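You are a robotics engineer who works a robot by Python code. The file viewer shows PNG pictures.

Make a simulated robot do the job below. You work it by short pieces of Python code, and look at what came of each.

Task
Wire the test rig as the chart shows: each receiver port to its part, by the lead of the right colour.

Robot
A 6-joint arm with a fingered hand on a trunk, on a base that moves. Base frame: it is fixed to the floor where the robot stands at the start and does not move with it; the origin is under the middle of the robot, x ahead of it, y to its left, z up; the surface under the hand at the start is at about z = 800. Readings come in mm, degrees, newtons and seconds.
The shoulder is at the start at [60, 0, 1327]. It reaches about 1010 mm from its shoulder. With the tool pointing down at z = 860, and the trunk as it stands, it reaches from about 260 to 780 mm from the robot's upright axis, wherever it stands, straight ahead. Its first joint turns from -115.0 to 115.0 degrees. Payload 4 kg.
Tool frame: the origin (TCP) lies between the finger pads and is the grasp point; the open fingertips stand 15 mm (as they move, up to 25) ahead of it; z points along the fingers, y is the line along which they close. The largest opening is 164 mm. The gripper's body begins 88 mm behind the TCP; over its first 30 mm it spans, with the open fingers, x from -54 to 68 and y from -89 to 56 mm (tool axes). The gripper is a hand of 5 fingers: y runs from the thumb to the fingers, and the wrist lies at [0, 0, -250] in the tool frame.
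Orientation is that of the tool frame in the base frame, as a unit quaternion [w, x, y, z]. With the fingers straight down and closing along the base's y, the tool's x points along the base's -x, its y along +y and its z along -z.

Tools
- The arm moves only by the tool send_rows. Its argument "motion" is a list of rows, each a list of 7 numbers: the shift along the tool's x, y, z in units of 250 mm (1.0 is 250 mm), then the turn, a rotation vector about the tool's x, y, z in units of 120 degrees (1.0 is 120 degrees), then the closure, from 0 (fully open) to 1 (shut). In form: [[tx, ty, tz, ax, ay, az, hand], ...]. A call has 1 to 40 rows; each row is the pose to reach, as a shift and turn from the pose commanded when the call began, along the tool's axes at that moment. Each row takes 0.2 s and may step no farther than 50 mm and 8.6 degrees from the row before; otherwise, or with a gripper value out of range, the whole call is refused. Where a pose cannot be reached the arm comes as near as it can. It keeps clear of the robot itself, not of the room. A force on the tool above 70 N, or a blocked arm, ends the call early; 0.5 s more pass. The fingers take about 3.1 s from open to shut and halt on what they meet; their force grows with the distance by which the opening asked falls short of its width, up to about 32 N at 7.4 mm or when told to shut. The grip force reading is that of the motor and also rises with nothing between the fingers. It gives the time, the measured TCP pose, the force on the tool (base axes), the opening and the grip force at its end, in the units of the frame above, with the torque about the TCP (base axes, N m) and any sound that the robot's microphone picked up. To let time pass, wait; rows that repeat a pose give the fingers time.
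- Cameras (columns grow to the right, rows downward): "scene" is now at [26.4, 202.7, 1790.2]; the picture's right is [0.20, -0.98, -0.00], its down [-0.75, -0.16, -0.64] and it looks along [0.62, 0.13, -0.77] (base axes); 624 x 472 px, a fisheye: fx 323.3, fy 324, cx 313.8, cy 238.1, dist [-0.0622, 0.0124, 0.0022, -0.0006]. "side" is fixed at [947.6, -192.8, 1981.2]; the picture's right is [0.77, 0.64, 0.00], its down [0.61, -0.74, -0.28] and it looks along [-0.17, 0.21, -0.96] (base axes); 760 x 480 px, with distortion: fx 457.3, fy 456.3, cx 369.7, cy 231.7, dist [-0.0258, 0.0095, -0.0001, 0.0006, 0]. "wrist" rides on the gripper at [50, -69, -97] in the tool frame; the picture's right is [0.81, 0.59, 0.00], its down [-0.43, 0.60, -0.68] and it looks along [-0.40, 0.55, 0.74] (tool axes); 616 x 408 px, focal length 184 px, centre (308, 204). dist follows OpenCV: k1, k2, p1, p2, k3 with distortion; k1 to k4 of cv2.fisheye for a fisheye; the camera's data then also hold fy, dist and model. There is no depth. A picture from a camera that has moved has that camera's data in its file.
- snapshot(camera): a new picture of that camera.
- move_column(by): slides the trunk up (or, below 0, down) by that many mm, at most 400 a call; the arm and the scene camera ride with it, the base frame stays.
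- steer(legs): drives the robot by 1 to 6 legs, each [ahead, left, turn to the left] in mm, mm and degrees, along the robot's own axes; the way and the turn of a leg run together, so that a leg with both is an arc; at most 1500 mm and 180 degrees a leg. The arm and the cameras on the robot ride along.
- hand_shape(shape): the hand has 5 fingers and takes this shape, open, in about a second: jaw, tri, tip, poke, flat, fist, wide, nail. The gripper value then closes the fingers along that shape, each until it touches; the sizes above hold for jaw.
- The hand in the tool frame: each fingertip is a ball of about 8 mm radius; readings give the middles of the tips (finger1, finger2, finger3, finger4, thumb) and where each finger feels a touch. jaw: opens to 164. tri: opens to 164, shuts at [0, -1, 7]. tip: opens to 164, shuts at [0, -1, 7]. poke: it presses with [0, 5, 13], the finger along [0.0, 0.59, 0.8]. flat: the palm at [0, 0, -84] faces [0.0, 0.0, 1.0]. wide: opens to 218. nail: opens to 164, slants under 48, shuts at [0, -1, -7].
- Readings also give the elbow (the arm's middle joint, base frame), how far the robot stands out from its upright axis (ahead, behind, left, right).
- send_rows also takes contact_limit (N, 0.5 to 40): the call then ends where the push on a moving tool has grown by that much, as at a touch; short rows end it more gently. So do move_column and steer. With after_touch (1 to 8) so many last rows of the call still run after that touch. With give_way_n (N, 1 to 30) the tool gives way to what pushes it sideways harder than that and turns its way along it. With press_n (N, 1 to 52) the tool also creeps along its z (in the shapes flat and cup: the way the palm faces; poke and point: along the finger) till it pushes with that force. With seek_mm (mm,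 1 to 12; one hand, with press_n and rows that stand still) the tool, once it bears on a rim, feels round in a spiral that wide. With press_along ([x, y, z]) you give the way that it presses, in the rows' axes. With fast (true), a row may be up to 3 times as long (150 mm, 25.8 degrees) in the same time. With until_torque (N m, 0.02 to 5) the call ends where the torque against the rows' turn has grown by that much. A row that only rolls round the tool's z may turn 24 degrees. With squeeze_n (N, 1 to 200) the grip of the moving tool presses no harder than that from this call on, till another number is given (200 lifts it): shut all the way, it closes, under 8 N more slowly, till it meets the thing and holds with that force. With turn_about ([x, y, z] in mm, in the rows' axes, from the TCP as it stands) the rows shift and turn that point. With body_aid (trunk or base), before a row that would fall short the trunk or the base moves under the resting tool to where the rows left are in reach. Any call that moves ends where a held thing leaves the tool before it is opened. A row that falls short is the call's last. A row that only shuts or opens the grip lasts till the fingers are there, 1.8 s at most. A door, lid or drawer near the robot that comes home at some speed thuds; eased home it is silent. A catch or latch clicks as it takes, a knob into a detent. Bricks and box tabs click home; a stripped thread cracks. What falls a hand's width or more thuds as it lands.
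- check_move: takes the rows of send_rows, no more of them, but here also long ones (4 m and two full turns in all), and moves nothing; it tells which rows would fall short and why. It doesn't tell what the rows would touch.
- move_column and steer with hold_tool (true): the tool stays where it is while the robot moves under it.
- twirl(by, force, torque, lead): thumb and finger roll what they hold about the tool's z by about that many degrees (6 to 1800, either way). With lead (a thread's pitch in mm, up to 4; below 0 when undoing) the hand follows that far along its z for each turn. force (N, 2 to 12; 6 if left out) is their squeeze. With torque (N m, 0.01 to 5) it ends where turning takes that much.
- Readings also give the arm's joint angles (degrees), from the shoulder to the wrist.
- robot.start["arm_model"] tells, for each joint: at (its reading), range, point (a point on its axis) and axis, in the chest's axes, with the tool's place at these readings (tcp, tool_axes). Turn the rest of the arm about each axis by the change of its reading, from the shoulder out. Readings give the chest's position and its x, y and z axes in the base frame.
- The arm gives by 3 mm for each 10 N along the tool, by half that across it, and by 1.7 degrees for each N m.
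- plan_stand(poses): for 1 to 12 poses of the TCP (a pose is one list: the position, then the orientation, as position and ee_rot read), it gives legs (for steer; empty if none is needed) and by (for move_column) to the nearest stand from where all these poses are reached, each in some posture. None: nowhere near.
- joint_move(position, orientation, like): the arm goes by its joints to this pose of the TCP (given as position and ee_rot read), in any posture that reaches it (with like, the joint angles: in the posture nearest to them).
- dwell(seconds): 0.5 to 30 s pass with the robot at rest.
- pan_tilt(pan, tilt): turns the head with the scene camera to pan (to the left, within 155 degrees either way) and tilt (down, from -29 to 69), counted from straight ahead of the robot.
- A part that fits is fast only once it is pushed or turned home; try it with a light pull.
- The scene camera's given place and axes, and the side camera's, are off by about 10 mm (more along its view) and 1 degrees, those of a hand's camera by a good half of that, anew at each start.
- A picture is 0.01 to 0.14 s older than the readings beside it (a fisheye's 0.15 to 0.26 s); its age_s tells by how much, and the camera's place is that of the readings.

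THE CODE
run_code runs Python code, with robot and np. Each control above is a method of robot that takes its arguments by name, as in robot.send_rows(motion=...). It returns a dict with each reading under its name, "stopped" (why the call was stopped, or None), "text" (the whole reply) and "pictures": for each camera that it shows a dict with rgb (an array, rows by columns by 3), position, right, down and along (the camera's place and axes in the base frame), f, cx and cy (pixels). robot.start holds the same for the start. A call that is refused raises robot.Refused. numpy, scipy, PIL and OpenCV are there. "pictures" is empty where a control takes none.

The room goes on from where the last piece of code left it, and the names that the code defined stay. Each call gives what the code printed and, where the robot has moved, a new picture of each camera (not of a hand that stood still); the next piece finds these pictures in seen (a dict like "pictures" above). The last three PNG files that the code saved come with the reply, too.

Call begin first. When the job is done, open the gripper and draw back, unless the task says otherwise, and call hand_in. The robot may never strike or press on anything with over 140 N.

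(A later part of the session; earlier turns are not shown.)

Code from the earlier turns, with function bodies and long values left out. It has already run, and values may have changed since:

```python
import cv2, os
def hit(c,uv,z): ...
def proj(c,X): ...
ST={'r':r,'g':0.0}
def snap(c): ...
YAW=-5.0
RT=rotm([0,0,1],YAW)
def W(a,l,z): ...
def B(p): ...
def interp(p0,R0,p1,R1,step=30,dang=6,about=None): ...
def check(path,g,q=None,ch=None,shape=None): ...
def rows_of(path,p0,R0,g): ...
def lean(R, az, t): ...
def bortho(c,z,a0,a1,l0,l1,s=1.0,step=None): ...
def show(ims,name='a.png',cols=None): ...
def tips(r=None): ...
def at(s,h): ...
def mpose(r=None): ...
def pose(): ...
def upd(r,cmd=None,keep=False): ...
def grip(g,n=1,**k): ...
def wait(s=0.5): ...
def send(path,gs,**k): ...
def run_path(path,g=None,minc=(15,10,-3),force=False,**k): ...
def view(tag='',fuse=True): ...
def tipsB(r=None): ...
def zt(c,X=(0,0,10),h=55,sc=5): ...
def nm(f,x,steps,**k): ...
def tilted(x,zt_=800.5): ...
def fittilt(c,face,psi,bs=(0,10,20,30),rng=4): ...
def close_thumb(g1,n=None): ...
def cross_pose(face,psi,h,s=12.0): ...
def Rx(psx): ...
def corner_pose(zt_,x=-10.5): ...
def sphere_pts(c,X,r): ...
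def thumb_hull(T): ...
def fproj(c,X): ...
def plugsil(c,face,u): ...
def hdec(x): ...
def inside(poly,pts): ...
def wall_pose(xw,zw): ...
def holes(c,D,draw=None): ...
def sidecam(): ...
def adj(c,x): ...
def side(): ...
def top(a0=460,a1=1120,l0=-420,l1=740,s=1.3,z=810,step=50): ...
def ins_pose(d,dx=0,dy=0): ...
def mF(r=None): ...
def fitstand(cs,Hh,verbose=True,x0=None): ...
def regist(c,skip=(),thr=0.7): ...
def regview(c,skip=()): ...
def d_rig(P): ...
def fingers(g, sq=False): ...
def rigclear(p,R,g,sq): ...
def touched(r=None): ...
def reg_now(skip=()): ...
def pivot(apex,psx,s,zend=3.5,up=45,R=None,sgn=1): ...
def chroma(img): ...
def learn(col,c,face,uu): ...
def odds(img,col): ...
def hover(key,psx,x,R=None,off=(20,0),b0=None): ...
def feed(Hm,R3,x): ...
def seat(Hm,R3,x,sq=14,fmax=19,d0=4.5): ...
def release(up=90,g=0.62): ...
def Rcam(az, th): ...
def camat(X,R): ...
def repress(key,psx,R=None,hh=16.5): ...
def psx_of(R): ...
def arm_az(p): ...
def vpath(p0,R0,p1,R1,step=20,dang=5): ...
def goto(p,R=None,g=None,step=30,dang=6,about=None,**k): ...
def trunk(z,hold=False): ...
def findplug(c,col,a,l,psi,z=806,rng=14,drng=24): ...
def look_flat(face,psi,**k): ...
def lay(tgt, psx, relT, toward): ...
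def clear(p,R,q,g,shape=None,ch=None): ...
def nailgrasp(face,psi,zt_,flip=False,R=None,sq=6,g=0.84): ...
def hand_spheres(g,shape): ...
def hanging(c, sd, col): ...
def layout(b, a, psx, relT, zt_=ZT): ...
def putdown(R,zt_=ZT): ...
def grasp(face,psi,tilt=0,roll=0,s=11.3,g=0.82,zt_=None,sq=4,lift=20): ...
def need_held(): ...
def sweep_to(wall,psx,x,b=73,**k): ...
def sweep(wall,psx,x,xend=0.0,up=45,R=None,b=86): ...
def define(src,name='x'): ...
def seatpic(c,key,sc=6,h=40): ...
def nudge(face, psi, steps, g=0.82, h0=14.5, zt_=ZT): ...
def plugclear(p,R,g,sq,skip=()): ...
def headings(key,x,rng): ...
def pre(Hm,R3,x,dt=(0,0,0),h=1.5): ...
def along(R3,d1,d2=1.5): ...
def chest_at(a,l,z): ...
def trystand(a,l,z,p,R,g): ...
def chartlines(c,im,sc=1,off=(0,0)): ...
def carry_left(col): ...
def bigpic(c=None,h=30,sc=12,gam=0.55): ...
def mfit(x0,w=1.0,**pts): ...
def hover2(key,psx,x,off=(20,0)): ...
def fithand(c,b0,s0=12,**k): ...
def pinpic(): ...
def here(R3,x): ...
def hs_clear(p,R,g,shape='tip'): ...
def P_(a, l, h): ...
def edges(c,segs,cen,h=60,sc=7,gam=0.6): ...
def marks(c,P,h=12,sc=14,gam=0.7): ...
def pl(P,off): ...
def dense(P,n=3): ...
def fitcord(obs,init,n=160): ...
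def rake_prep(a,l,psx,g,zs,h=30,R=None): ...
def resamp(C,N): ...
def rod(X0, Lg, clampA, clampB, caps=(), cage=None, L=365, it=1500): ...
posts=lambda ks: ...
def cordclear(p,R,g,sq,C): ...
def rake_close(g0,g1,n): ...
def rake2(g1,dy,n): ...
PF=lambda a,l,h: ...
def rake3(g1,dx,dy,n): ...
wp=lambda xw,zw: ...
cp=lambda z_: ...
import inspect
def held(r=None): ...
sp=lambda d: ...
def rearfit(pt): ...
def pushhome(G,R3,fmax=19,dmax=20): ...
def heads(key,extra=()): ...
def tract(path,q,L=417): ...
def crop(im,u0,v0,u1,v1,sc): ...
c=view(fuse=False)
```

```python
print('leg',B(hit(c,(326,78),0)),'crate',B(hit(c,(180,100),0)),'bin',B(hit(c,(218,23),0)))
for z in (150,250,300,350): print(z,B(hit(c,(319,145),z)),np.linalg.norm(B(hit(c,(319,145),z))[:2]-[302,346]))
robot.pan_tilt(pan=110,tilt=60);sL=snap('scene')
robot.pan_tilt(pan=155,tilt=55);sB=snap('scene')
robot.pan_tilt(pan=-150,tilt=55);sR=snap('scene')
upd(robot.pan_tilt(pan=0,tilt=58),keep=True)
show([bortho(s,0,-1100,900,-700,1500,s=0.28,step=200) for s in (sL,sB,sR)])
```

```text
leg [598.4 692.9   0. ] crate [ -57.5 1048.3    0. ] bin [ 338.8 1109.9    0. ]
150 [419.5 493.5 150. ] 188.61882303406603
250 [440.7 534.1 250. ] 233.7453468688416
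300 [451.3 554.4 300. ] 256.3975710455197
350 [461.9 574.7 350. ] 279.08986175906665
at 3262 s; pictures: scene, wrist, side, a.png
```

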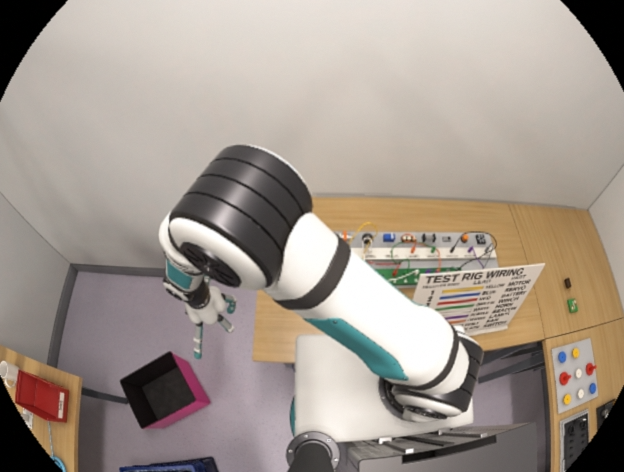

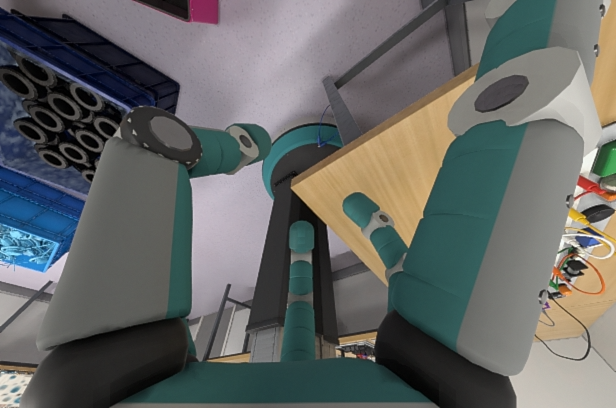

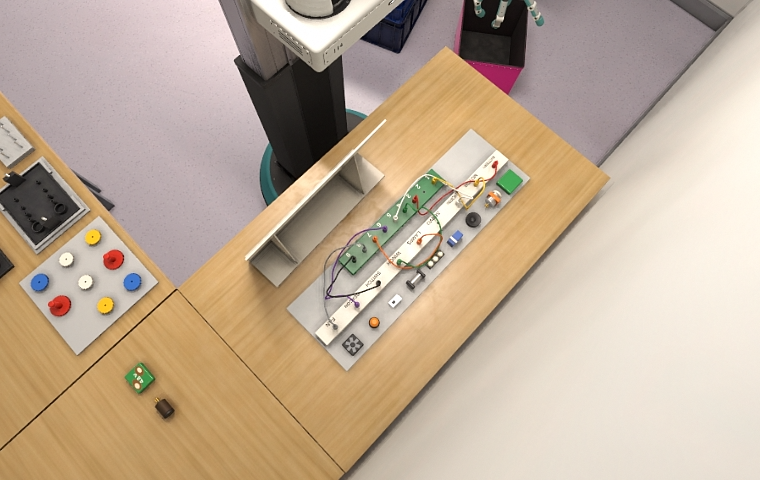

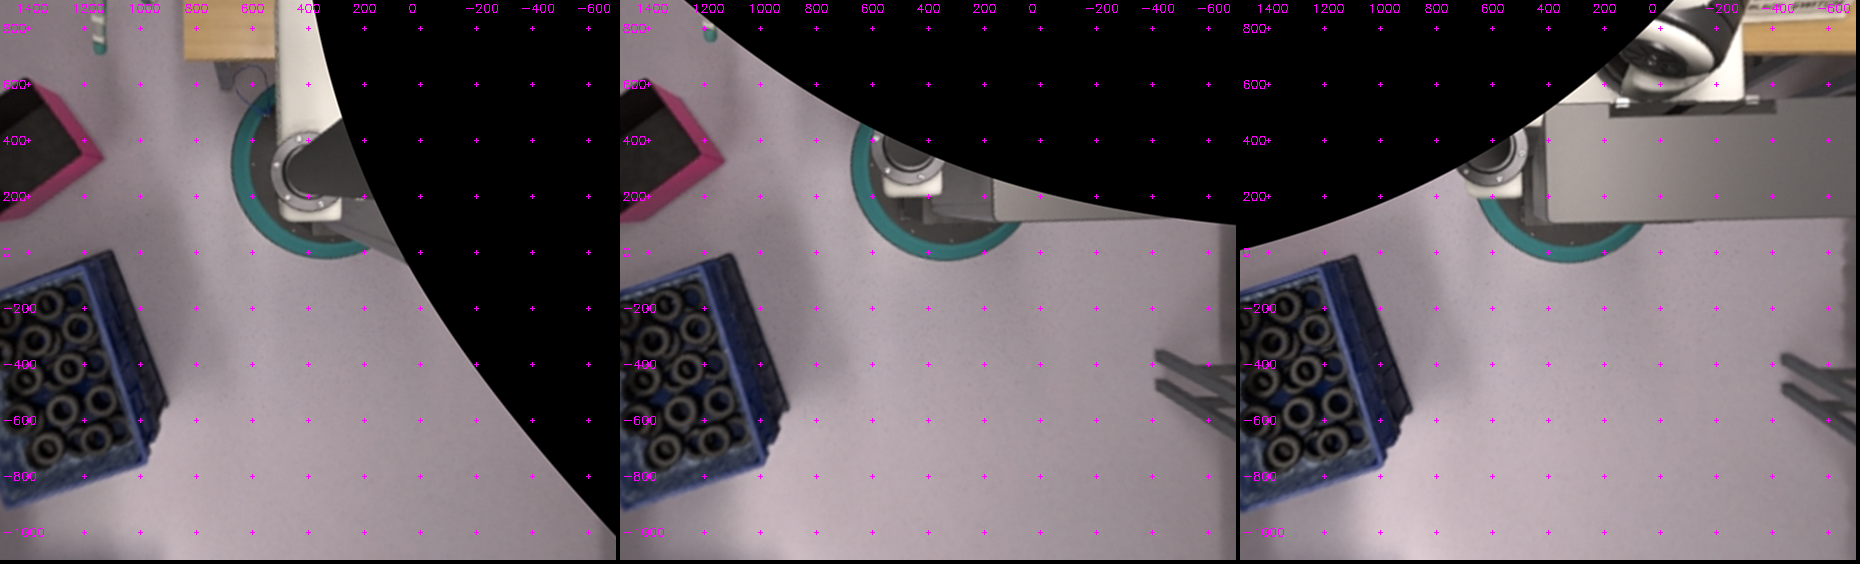

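```python
goto(W(560,700,1000),Rx(0),step=30)
robot.pan_tilt(pan=70,tilt=69)
def lookbase():
    s=snap('scene');x_,y_,h_=ST['r']['robot x, y, heading'];b=B([x_,y_,0])
    return bortho(s,270,b[0]-100,b[0]+500,b[1]-50,b[1]+550,s=1.0,step=100)
i0=lookbase()
r=upd(robot.steer(legs=[[-120,0,0]],contact_limit=15));print(r['stopped'],r['t']);i1=lookbase()
show([i0,i1])
```

```text
None 3268.0
at 3268 s; pictures: scene, wrist, side, a.png
```

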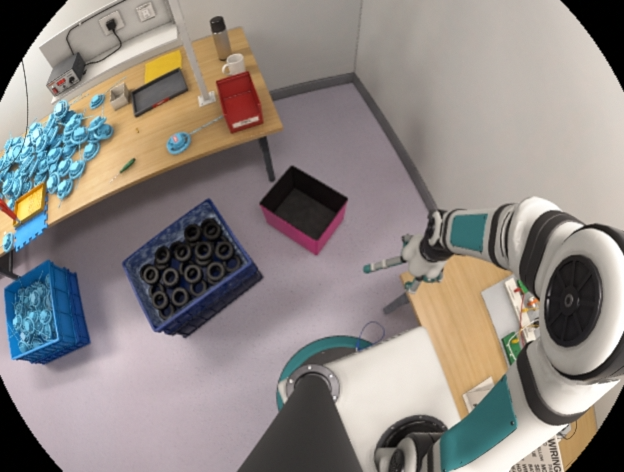

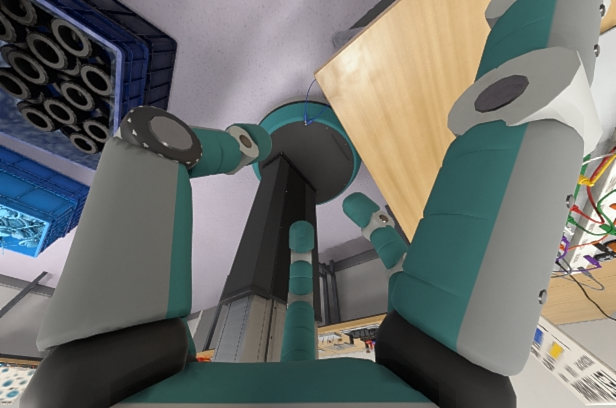

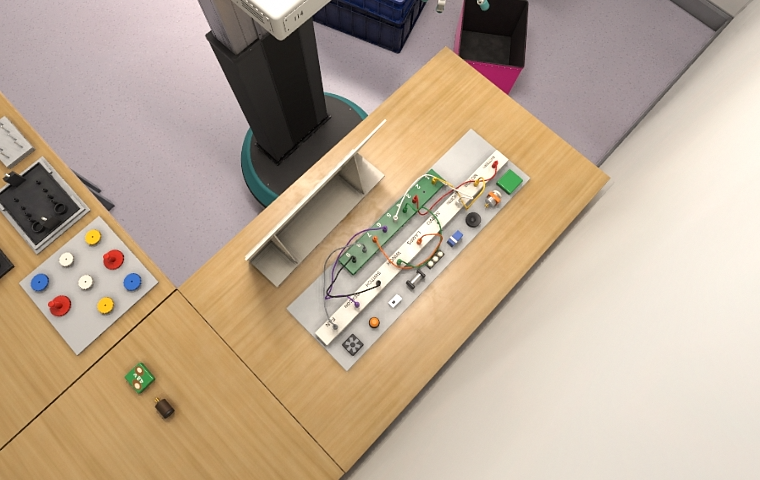

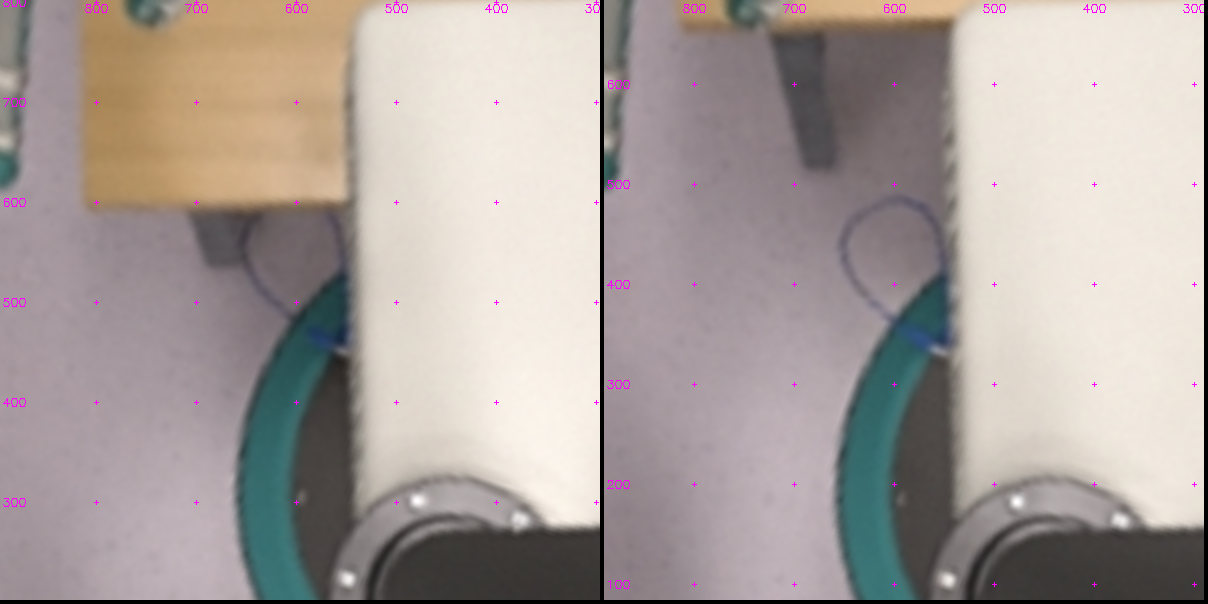

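```python
r=upd(robot.steer(legs=[[-460,-130,0]],contact_limit=15));print(r['stopped'],r['t'],B([*r['robot x, y, heading'][:2],0]),r['robot x, y, heading'][2]-YAW);i1=lookbase()
show([i1]);print(B(mpose()[0]))
```

```text
None 3277.9 [-275.6  206.5    0. ] 0.40000000000000036
[ -15.2  558.5 1001. ]
at 3278 s; pictures: scene, wrist, side, a.png
```

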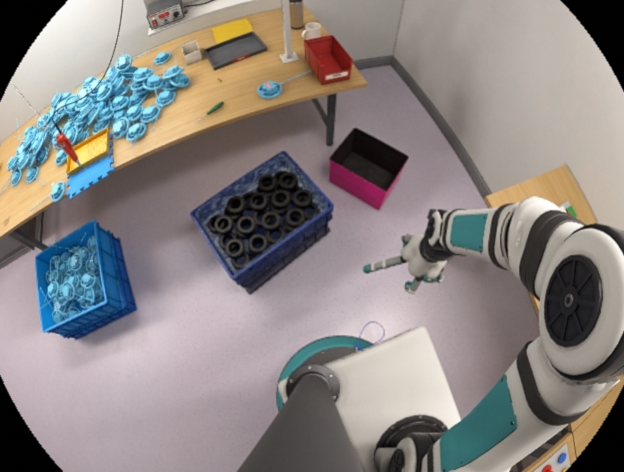

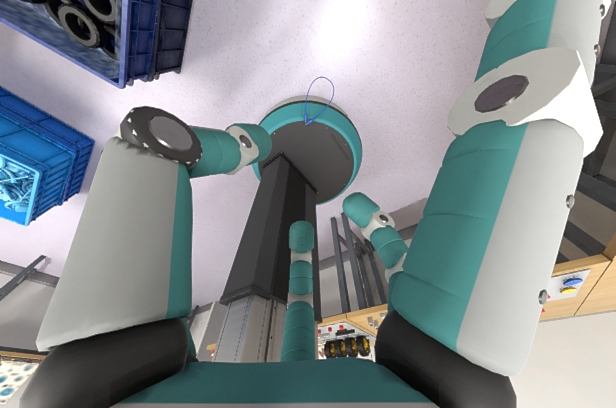

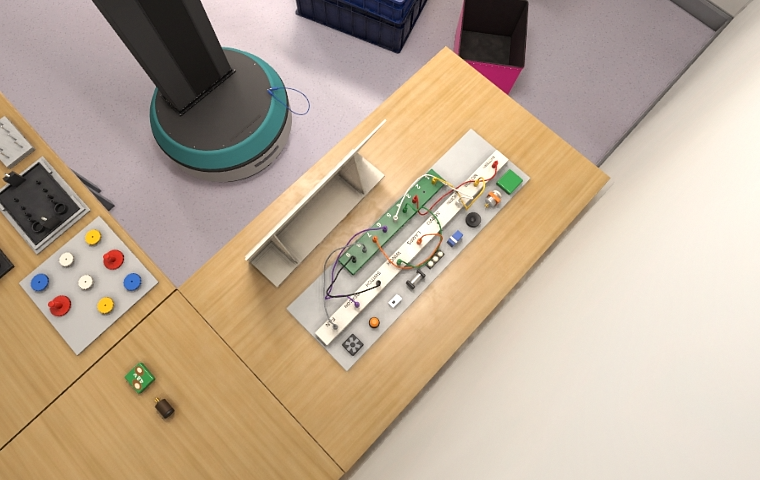

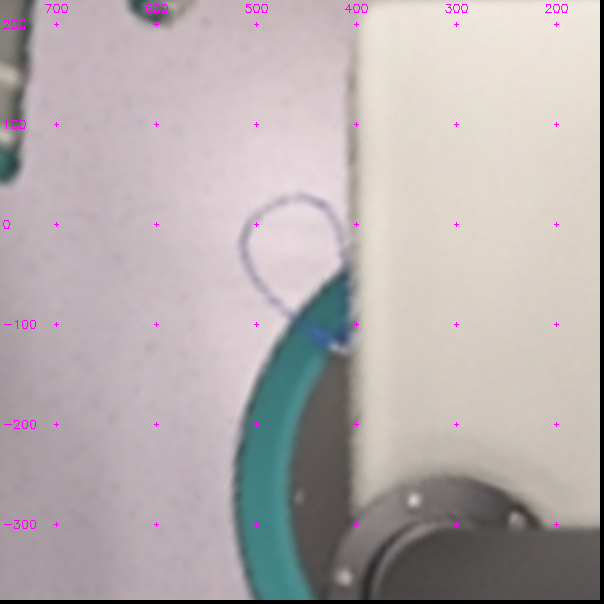

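```python
ST['floor']=True
goto(W(40,520,1000),Rx(132),step=25,dang=7,g=0.7)
upd(robot.move_column(by=-300));upd(robot.move_column(by=-230));print(B(mpose()[0]),ST['r']['chest position'],ST['r']['stopped'])
wait();cA=view()
goto(W(60,500,400),Rx(150),step=15);wait();cB=view()
show([cA['rgb'],cB['rgb']]);print(B(cA['position']),B(cB['position']))
```

```text
[ 39.5 518.4 469.9] [-257.3, 232.3, 783.0] None
[-39.  515.7 562.5] [-14.  473.5 493.3]
at 3292 s; pictures: scene, wrist, side, a.png
```

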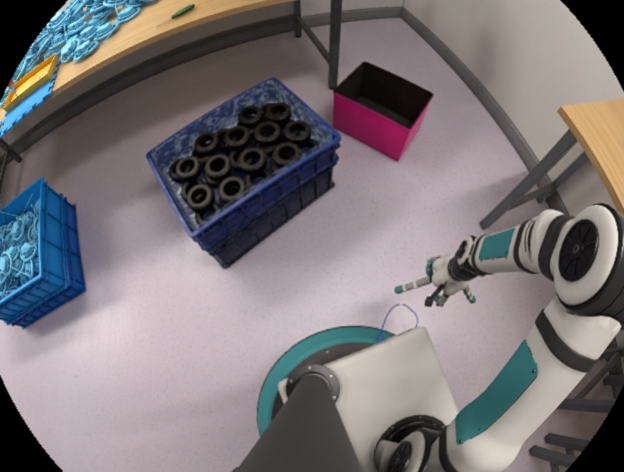

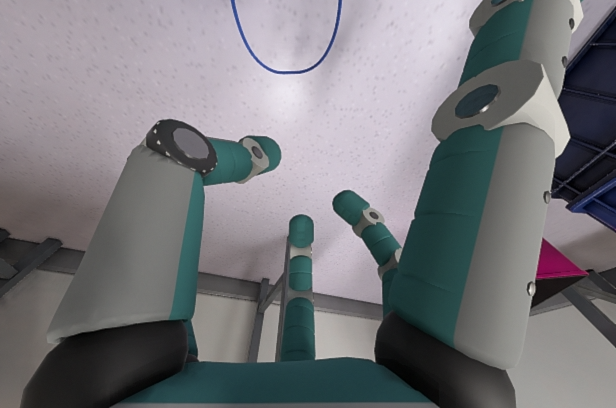

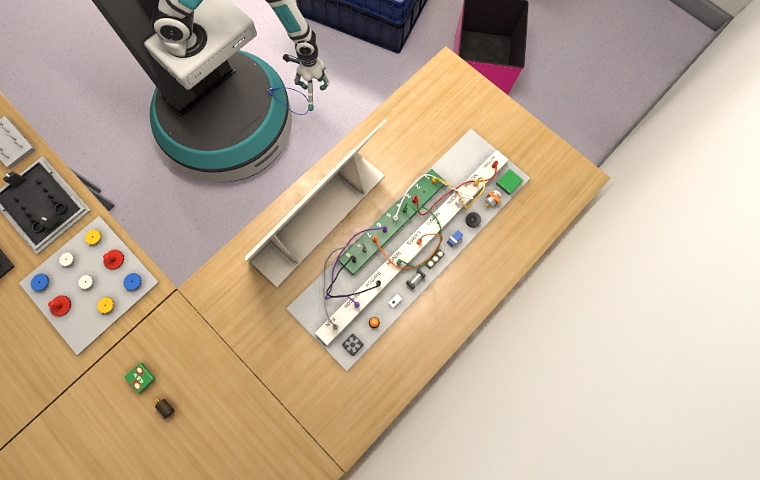

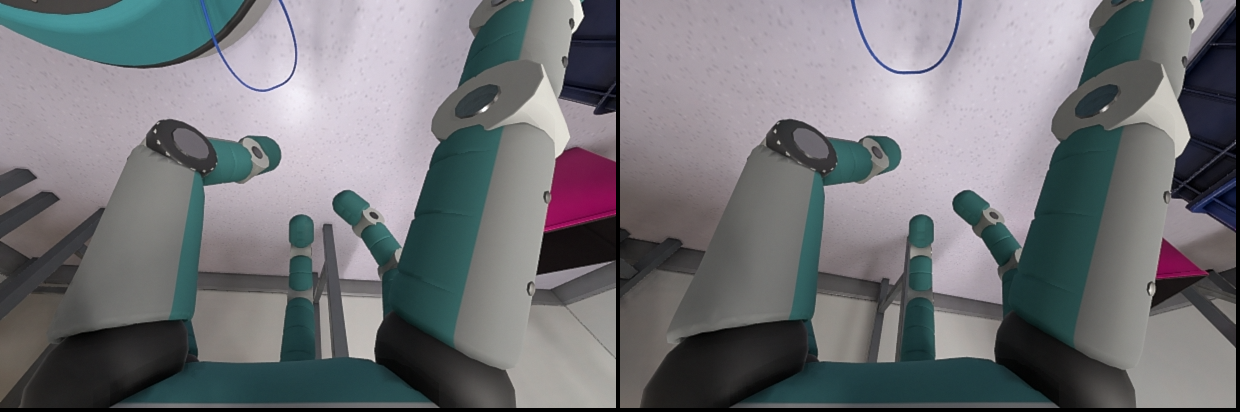

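```python
def bluemask(rgb):
    f=rgb.astype(float);return ((f[...,2]-f[...,0]>35)&(f[...,2]-f[...,1]>25)).astype(np.uint8)
def loop3d(cs,a0,a1,l0,l1,z0,z1,st=2):
    G=np.array(np.meshgrid(np.arange(a0,a1,st),np.arange(l0,l1,st),np.arange(z0,z1,st),indexing='ij')).reshape(3,-1).T.astype(float);X=G@RT.T;E=np.zeros(len(G))
    for c,wt in cs:
        m=bluemask(c['rgb']);D=cv2.distanceTransform(1-m,cv2.DIST_L2,3);uv=proj(c,X);u=np.round(uv[:,0]).astype(int);v=np.round(uv[:,1]).astype(int)
        ok=(u>=0)&(u<D.shape[1])&(v>=0)&(v<D.shape[0]);d=np.full(len(G),50.);d[ok]=D[v[ok],u[ok]];E+=wt*d**2
    return G,E
sd=side()
G,E=loop3d([(cA,1),(cB,1),(sd,0.3)],-60,70,400,540,120,320)
sel=G[E<np.sort(E)[300]+1e-9];print(np.sort(E)[[0,100,300]],len(sel))
cen0=np.array([-25,455]);ang=np.degrees(np.arctan2(*(sel[:,:2]-cen0).T[::-1]))
for a_ in range(-60,150,15):
    k=(ang>=a_)&(ang<a_+15)
    if k.any(): print(a_,k.sum(),sel[k].mean(0).round(),sel[k].std(0).round())
```

```text
[ 82.1 103.  119.2] 305
-60 106 [ -4. 425. 305.] [2. 3. 9.]
-45 2 [  0. 431. 314.] [0. 1. 4.]
105 11 [-45. 492. 266.] [1. 0. 5.]
120 4 [-48. 492. 258.] [1. 1. 7.]
at 3292 s; pictures: none, as the robot has not moved
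```

```python
goto(W(70,400,420),Rx(132),step=15);wait();cC=view()
goto(W(-20,500,420),Rx(132),step=15);wait();cD=view()
G,E=loop3d([(cA,1),(cB,1),(cC,1),(cD,1)],-80,80,380,540,100,330)
sel=G[E<np.sort(E)[400]+1e-9];print(np.sort(E)[[0,100,400]],len(sel))
ang=np.degrees(np.arctan2(*(sel[:,:2]-cen0).T[::-1]))
for a_ in range(-180,180,15):
    k=(ang>=a_)&(ang<a_+15)
    if k.any(): print(a_,k.sum(),sel[k].mean(0).round(),sel[k].std(0).round())
ims=[]
for c_ in (cA,cB,cC,cD):
    im=c_['rgb'].copy();im[bluemask(im)>0]=(255,0,0)
    for u,v in proj(c_,sel@RT.T)[::6]: cv2.circle(im,(int(u),int(v)),1,(0,255,0),-1)
    ims.append(im[:200,100:450])
show([cv2.resize(i,None,fx=2,fy=2) for i in ims],cols=2)
```

```text
[0.  0.  0.9] 823
-75 63 [ -2. 405. 243.] [3. 2. 5.]
-60 77 [ 10. 410. 233.] [4. 2. 5.]
-45 85 [ 21. 419. 226.] [3. 3. 5.]
-15 122 [ 33. 451. 203.] [ 2.  3. 10.]
0 188 [ 29. 462. 204.] [ 3.  4. 11.]
15 132 [ 23. 474. 203.] [ 3.  3. 10.]
30 45 [ 17. 482. 210.] [2. 2. 7.]
60 8 [-11. 500. 221.] [1. 1. 6.]
75 26 [-17. 500. 226.] [2. 0. 4.]
90 36 [-32. 499. 232.] [3. 1. 5.]
105 41 [-42. 495. 239.] [3. 2. 4.]
at 3298 s; pictures: scene, wrist, side, a.png
```

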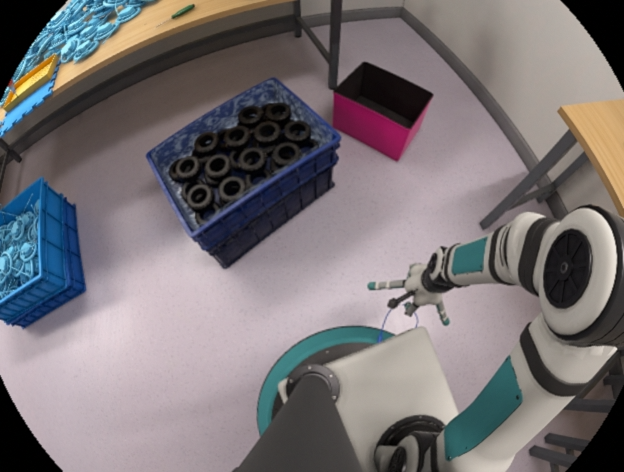

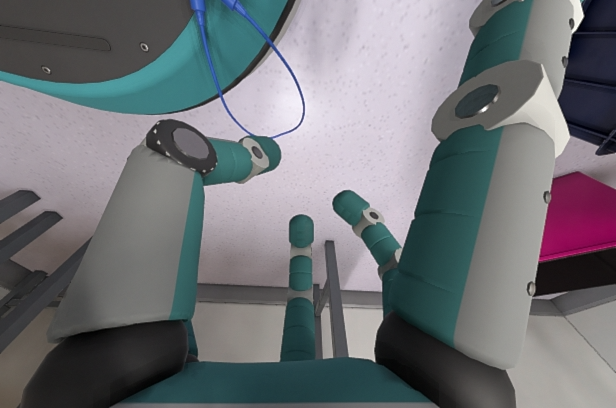

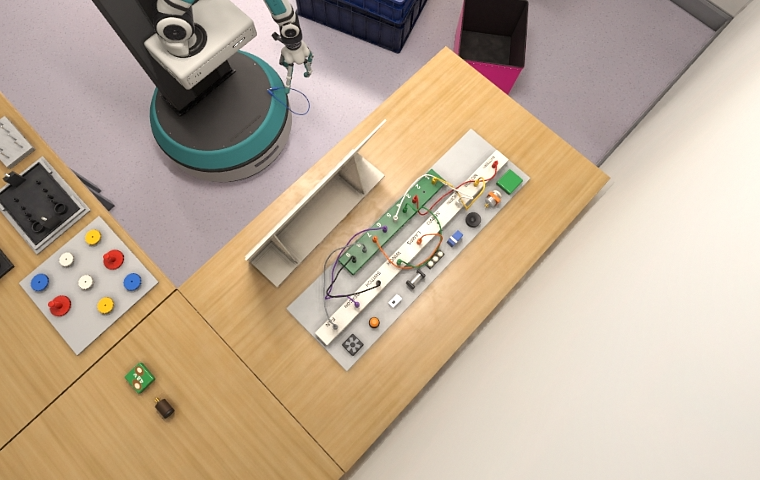

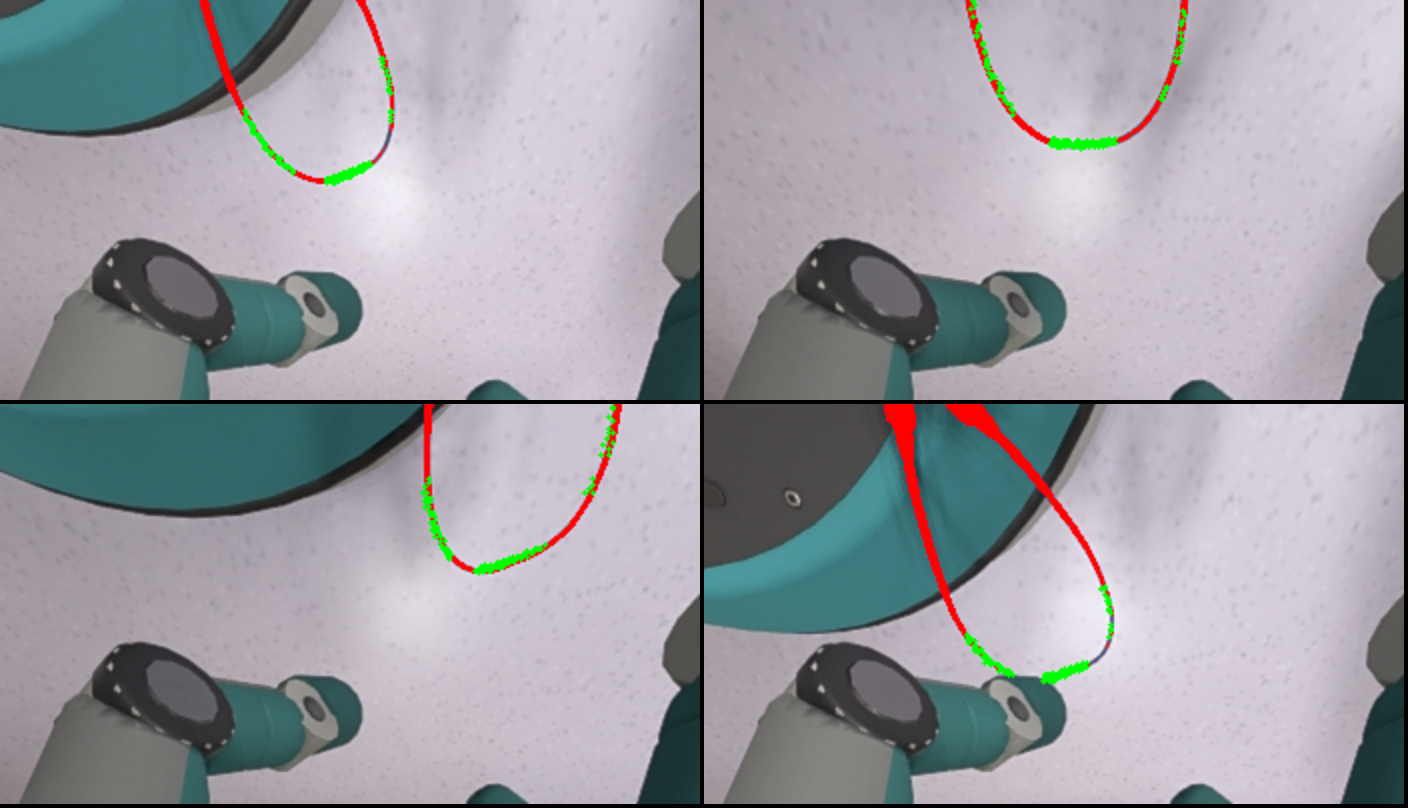

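```python
AP=W(24,472,207);Rg=lean(Rx(124),34,22);print(B(Rg[:,2]*100))
def baseclear(p,R,g):
    S=hand_spheres(g,'tip');P=S[:,:3]@R.T+p;x_,y_,_=ST['r']['robot x, y, heading'];rr=np.linalg.norm(P[:,:2]-[x_,y_],axis=1)
    prof=np.array([[315,0],[315,255],[255,305],[0,305]],float);Q=np.c_[rr,P[:,2]];d=np.full(len(P),1e9)
    for A,Bq in zip(prof[:-1],prof[1:]):
        t=np.clip((Q-A)@(Bq-A)/((Bq-A)@(Bq-A)),0,1);d=np.minimum(d,np.linalg.norm(Q-A-t[:,None]*(Bq-A),axis=1))
    return round((d-S[:,3]).min(),1)
G=AP-Rg@np.array([0,-1,-16.])
print(baseclear(G,Rg,0.7),baseclear(G,Rg,1.0))
pre_=G-Rg[:,2]*75
goto(pre_+[0,0,60],Rg,step=15,dang=5)
goto(pre_,Rg,step=12);wait();cE=view()
print(robot.check_move(motion=rows_of([(G,Rg)],*pose(),0.7))['text'][:400])
im=cE['rgb'].copy()
for u,v in proj(cE,np.array([AP])): cv2.circle(im,(int(u),int(v)),3,(0,255,0),1)
show([cv2.resize(im,None,fx=2,fy=2)])
```

```text
[ 31.1  20.9 -92.7]
-14.0 -14.0
Traceback (most recent call last):
  File "code355", line 11, in <module>
    goto(pre_+[0,0,60],Rg,step=15,dang=5)
    ~~~~^^^^^^^^^^^^^^^^^^^^^^^^^^^^^^^^^
  File "code64", line 14, in goto
    r=run_path(vpath(p0,R0,p,R,step,dang) if big else interp(p0,R0,p,R,step,dang,about),g,**k)
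RuntimeError: path not ok: clear [ 531.4 1044.3  295.4] err 0.2360 jump 92 q [ -53.1   54.5    0.   139.7 -164.    35.5  172. ]
at 3298 s; pictures: none, as the robot has not moved
```

```python
Rg=lean(Rx(124),214,22);print(B(Rg[:,2]*100))
G=AP-Rg@np.array([0,-1,-16.])
print(baseclear(G,Rg,0.7),baseclear(G,Rg,1.0))
pre_=G-Rg[:,2]*75
print(check(interp(*pose(),pre_+[0,0,60],Rg,15,5)+interp(pre_+[0,0,60],Rg,G,Rg,15,5),0.7))
goto(pre_+[0,0,60],Rg,step=15,dang=5)
goto(pre_,Rg,step=12);wait();cE=view()
print(robot.check_move(motion=rows_of([(G,Rg)],*pose(),0.7))['text'][:400])
im=cE['rgb'].copy()
for u,v in proj(cE,np.array([AP])): cv2.circle(im,(int(u),int(v)),3,(0,255,0),1)
show([cv2.resize(im,None,fx=2,fy=2)])
```

```text
[-31.1 -20.9 -92.7]
35.2 36.4
(array([443.9, 924.4, 167.4]), np.float64(9.546666673947108e-05), np.float64(4.2721262359932695), array([-44.4,  77.8,   0. ,  94.8,   8.4,  29.3,   2.6]))
every row is in reach
fingertips at the last pose, as now bent (base frame): [[-20.0, 548.0, 215.0], [71.0, 493.0, 175.0], [89.0, 459.0, 177.0], [89.0, 354.0, 214.0], [33.0, 450.0, 198.0]]
at 3302 s; pictures: scene, wrist, side, a.png
```

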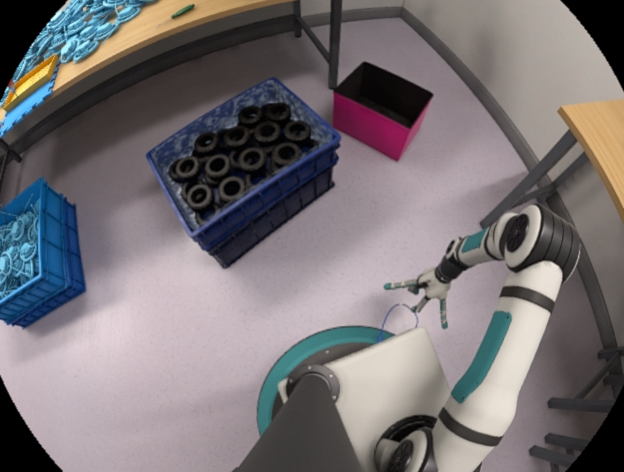

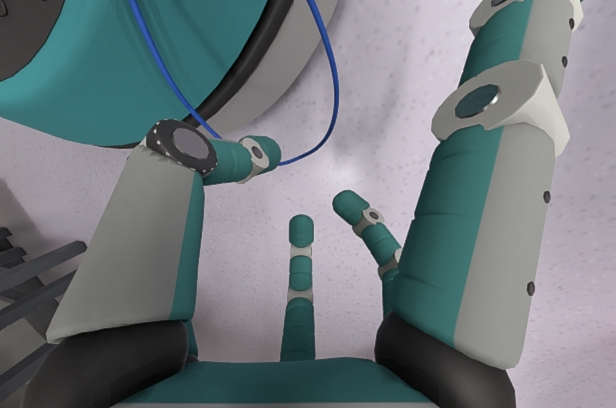

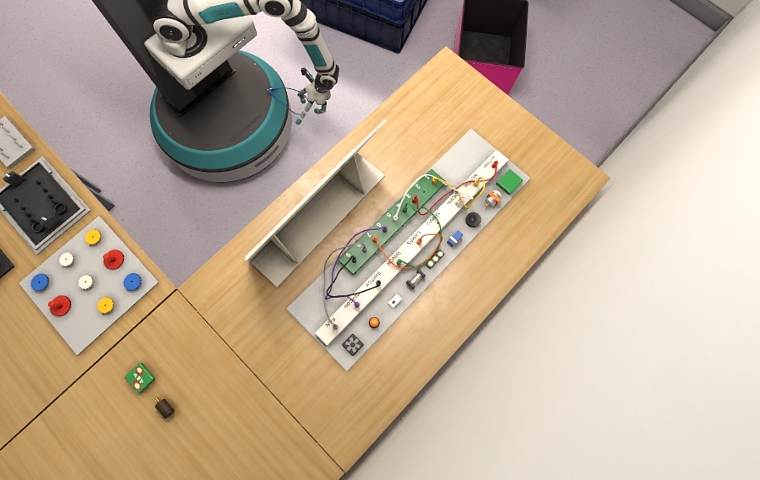

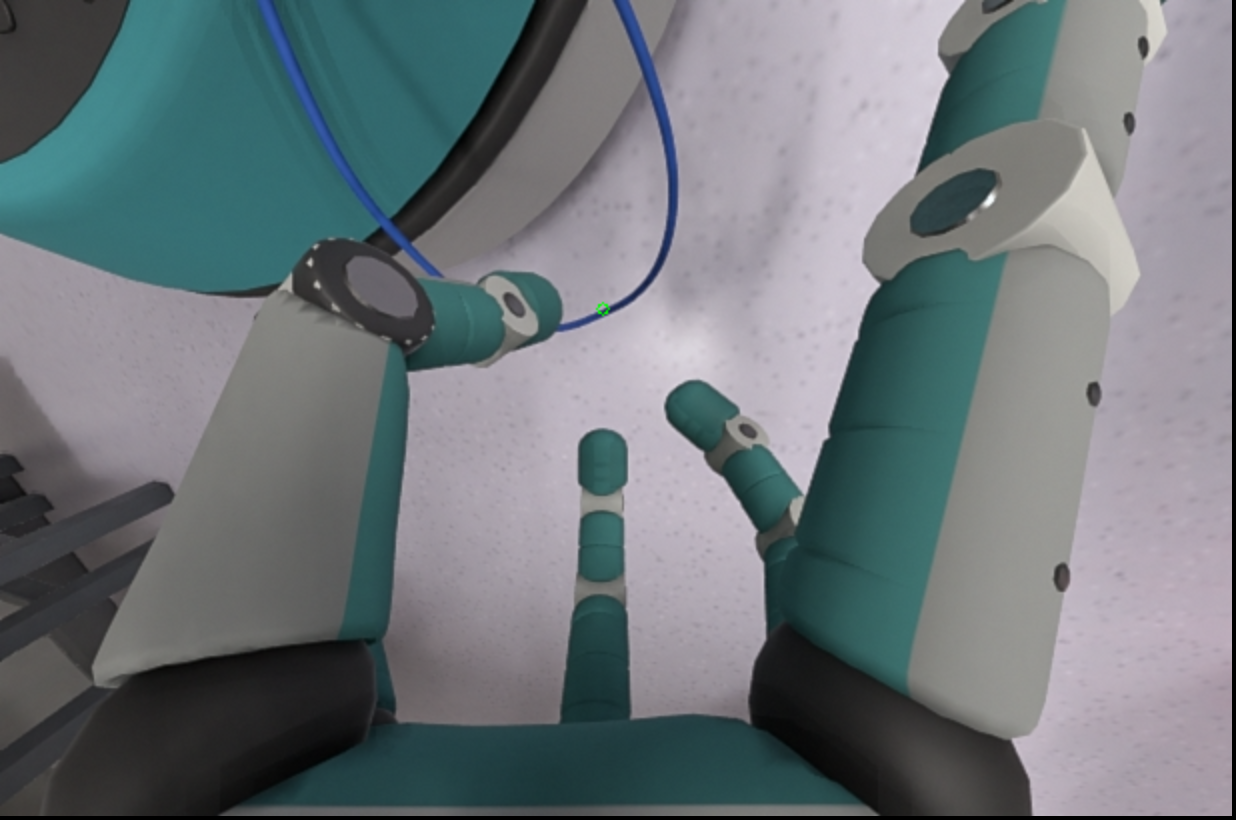

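```python
goto(G-Rg[:,2]*25,Rg,step=8,contact_limit=4);wait();c1=view(fuse=False)
goto(G,Rg,step=5,contact_limit=3);wait();c2=view(fuse=False)
ims=[]
for c_ in (c1,c2):
    im=c_['rgb'].copy()
    for u,v in proj(c_,np.array([AP])): cv2.circle(im,(int(u),int(v)),3,(0,255,0),1)
    ims.append(crop(im,120,20,480,320,2.2))
show(ims)
```

```text
at 3307 s; pictures: scene, wrist, side, a.png
```

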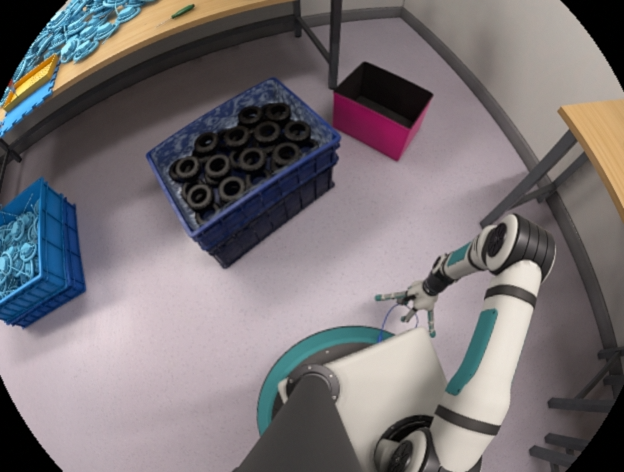

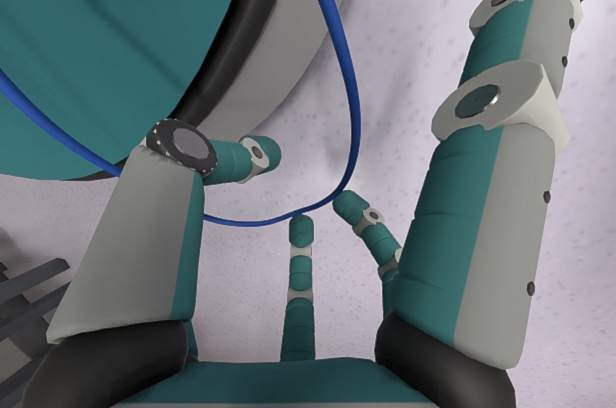

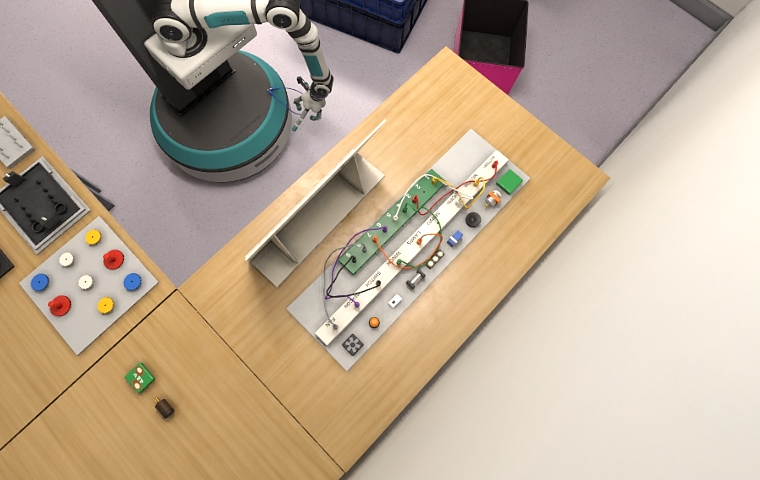

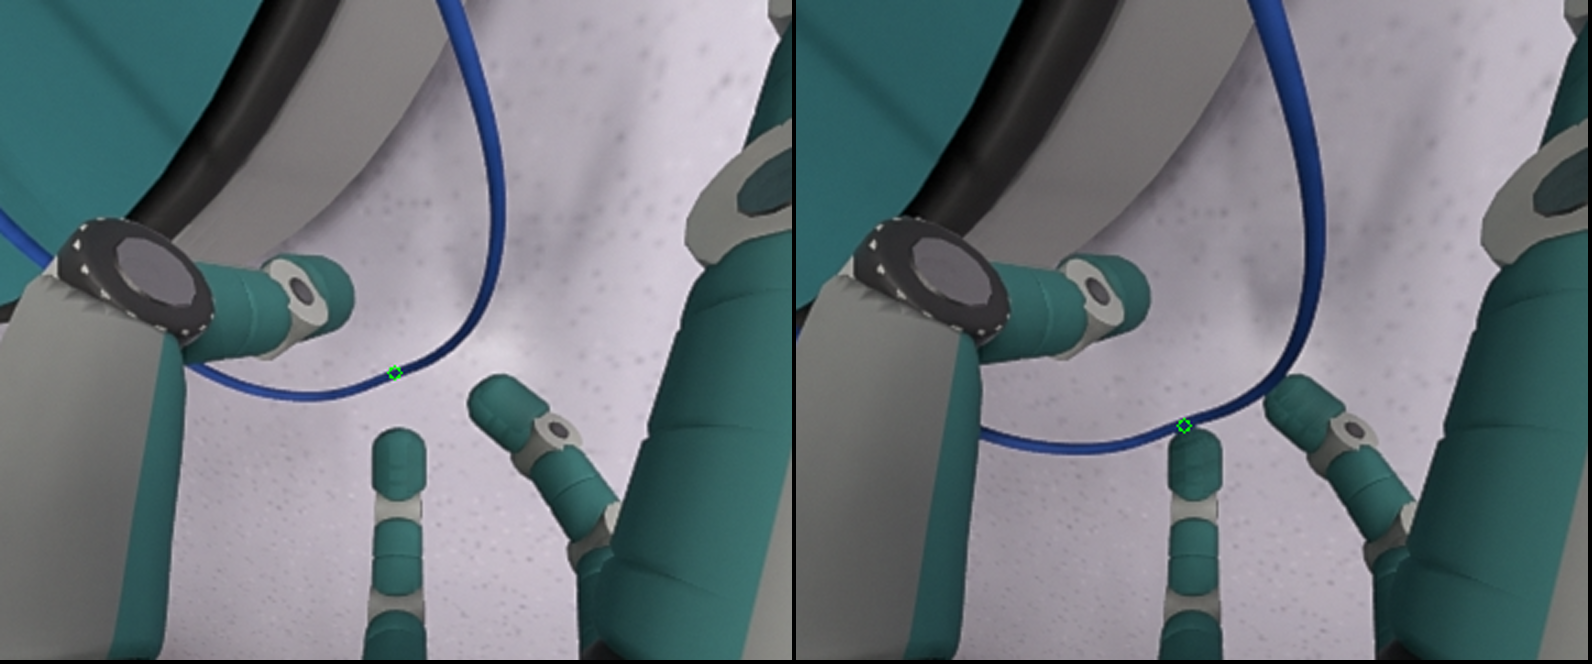

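```python
grip(1.0,4,squeeze_n=10);wait();tips();c1=view(fuse=False)
p=pose()[0]
goto(p+[0,0,70],Rg,step=8);wait();c2=view(fuse=False);tips()
show([c1['rgb'],c2['rgb']])
```

```text
gap 0.0 ff 10.1 F [0.7, -0.8, 0.7] tips [[92.9, -30.1, 2.7], [4.6, 3.2, 10.8], [-7.0, 6.1, 7.3], [-90.7, -28.1, 5.0], [0.4, -3.7, 7.2]] touch None stop None
gap 0.0 ff 10.0 F [0.6, -0.1, 0.3] tips [[90.1, -28.7, 5.2], [4.6, 3.2, 10.8], [-7.0, 6.1, 7.3], [-88.6, -28.8, 5.5], [0.4, -3.7, 7.2]] touch None stop None
at 3314 s; pictures: scene, wrist, side, a.png
```

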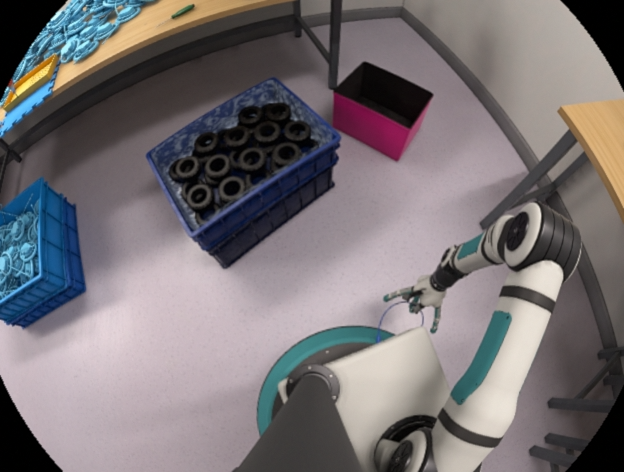

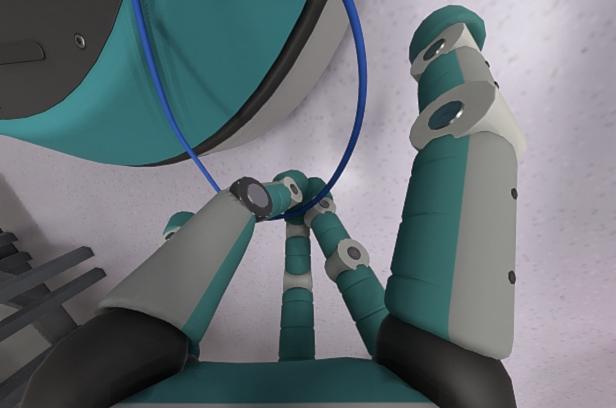

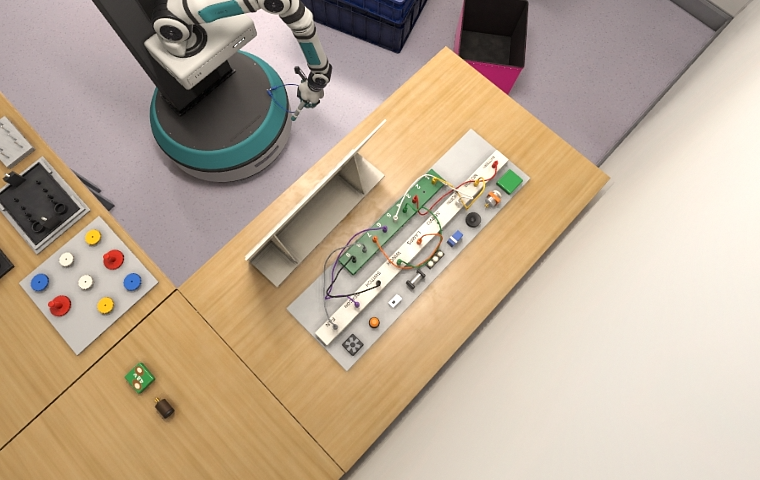

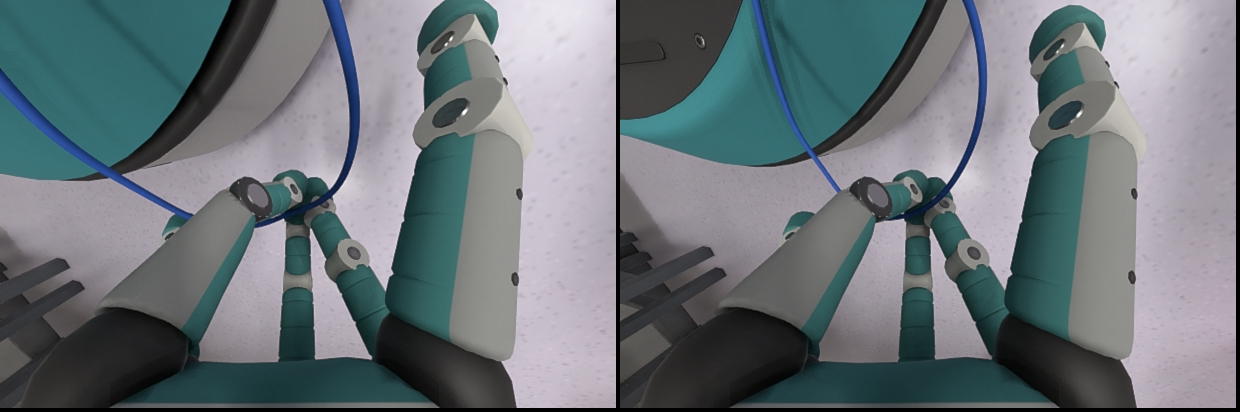

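```python
p=pose()[0];R2=lean(Rx(124),214,8)
goto(p+W(-15,-10,60),R2,step=8,dang=3)
upd(robot.move_column(by=100,contact_limit=10));c1=view(fuse=False)
upd(robot.move_column(by=120,contact_limit=10));wait();c2=view(fuse=False);tips();sd=side()
show([c1['rgb'],c2['rgb'],crop(sd['rgb'],220,0,380,140,3)],cols=3);print(B(mpose()[0]))
```

```text
gap 0.0 ff 10.0 F [-0.1, 0.6, -0.1] tips [[90.1, -28.7, 5.2], [4.6, 3.2, 10.8], [-7.0, 4.6, 7.2], [-88.6, -28.8, 5.5], [0.4, -3.7, 7.2]] touch None stop None
[  6.1 458.3 542.4]
at 3333 s; pictures: scene, wrist, side, a.png
```

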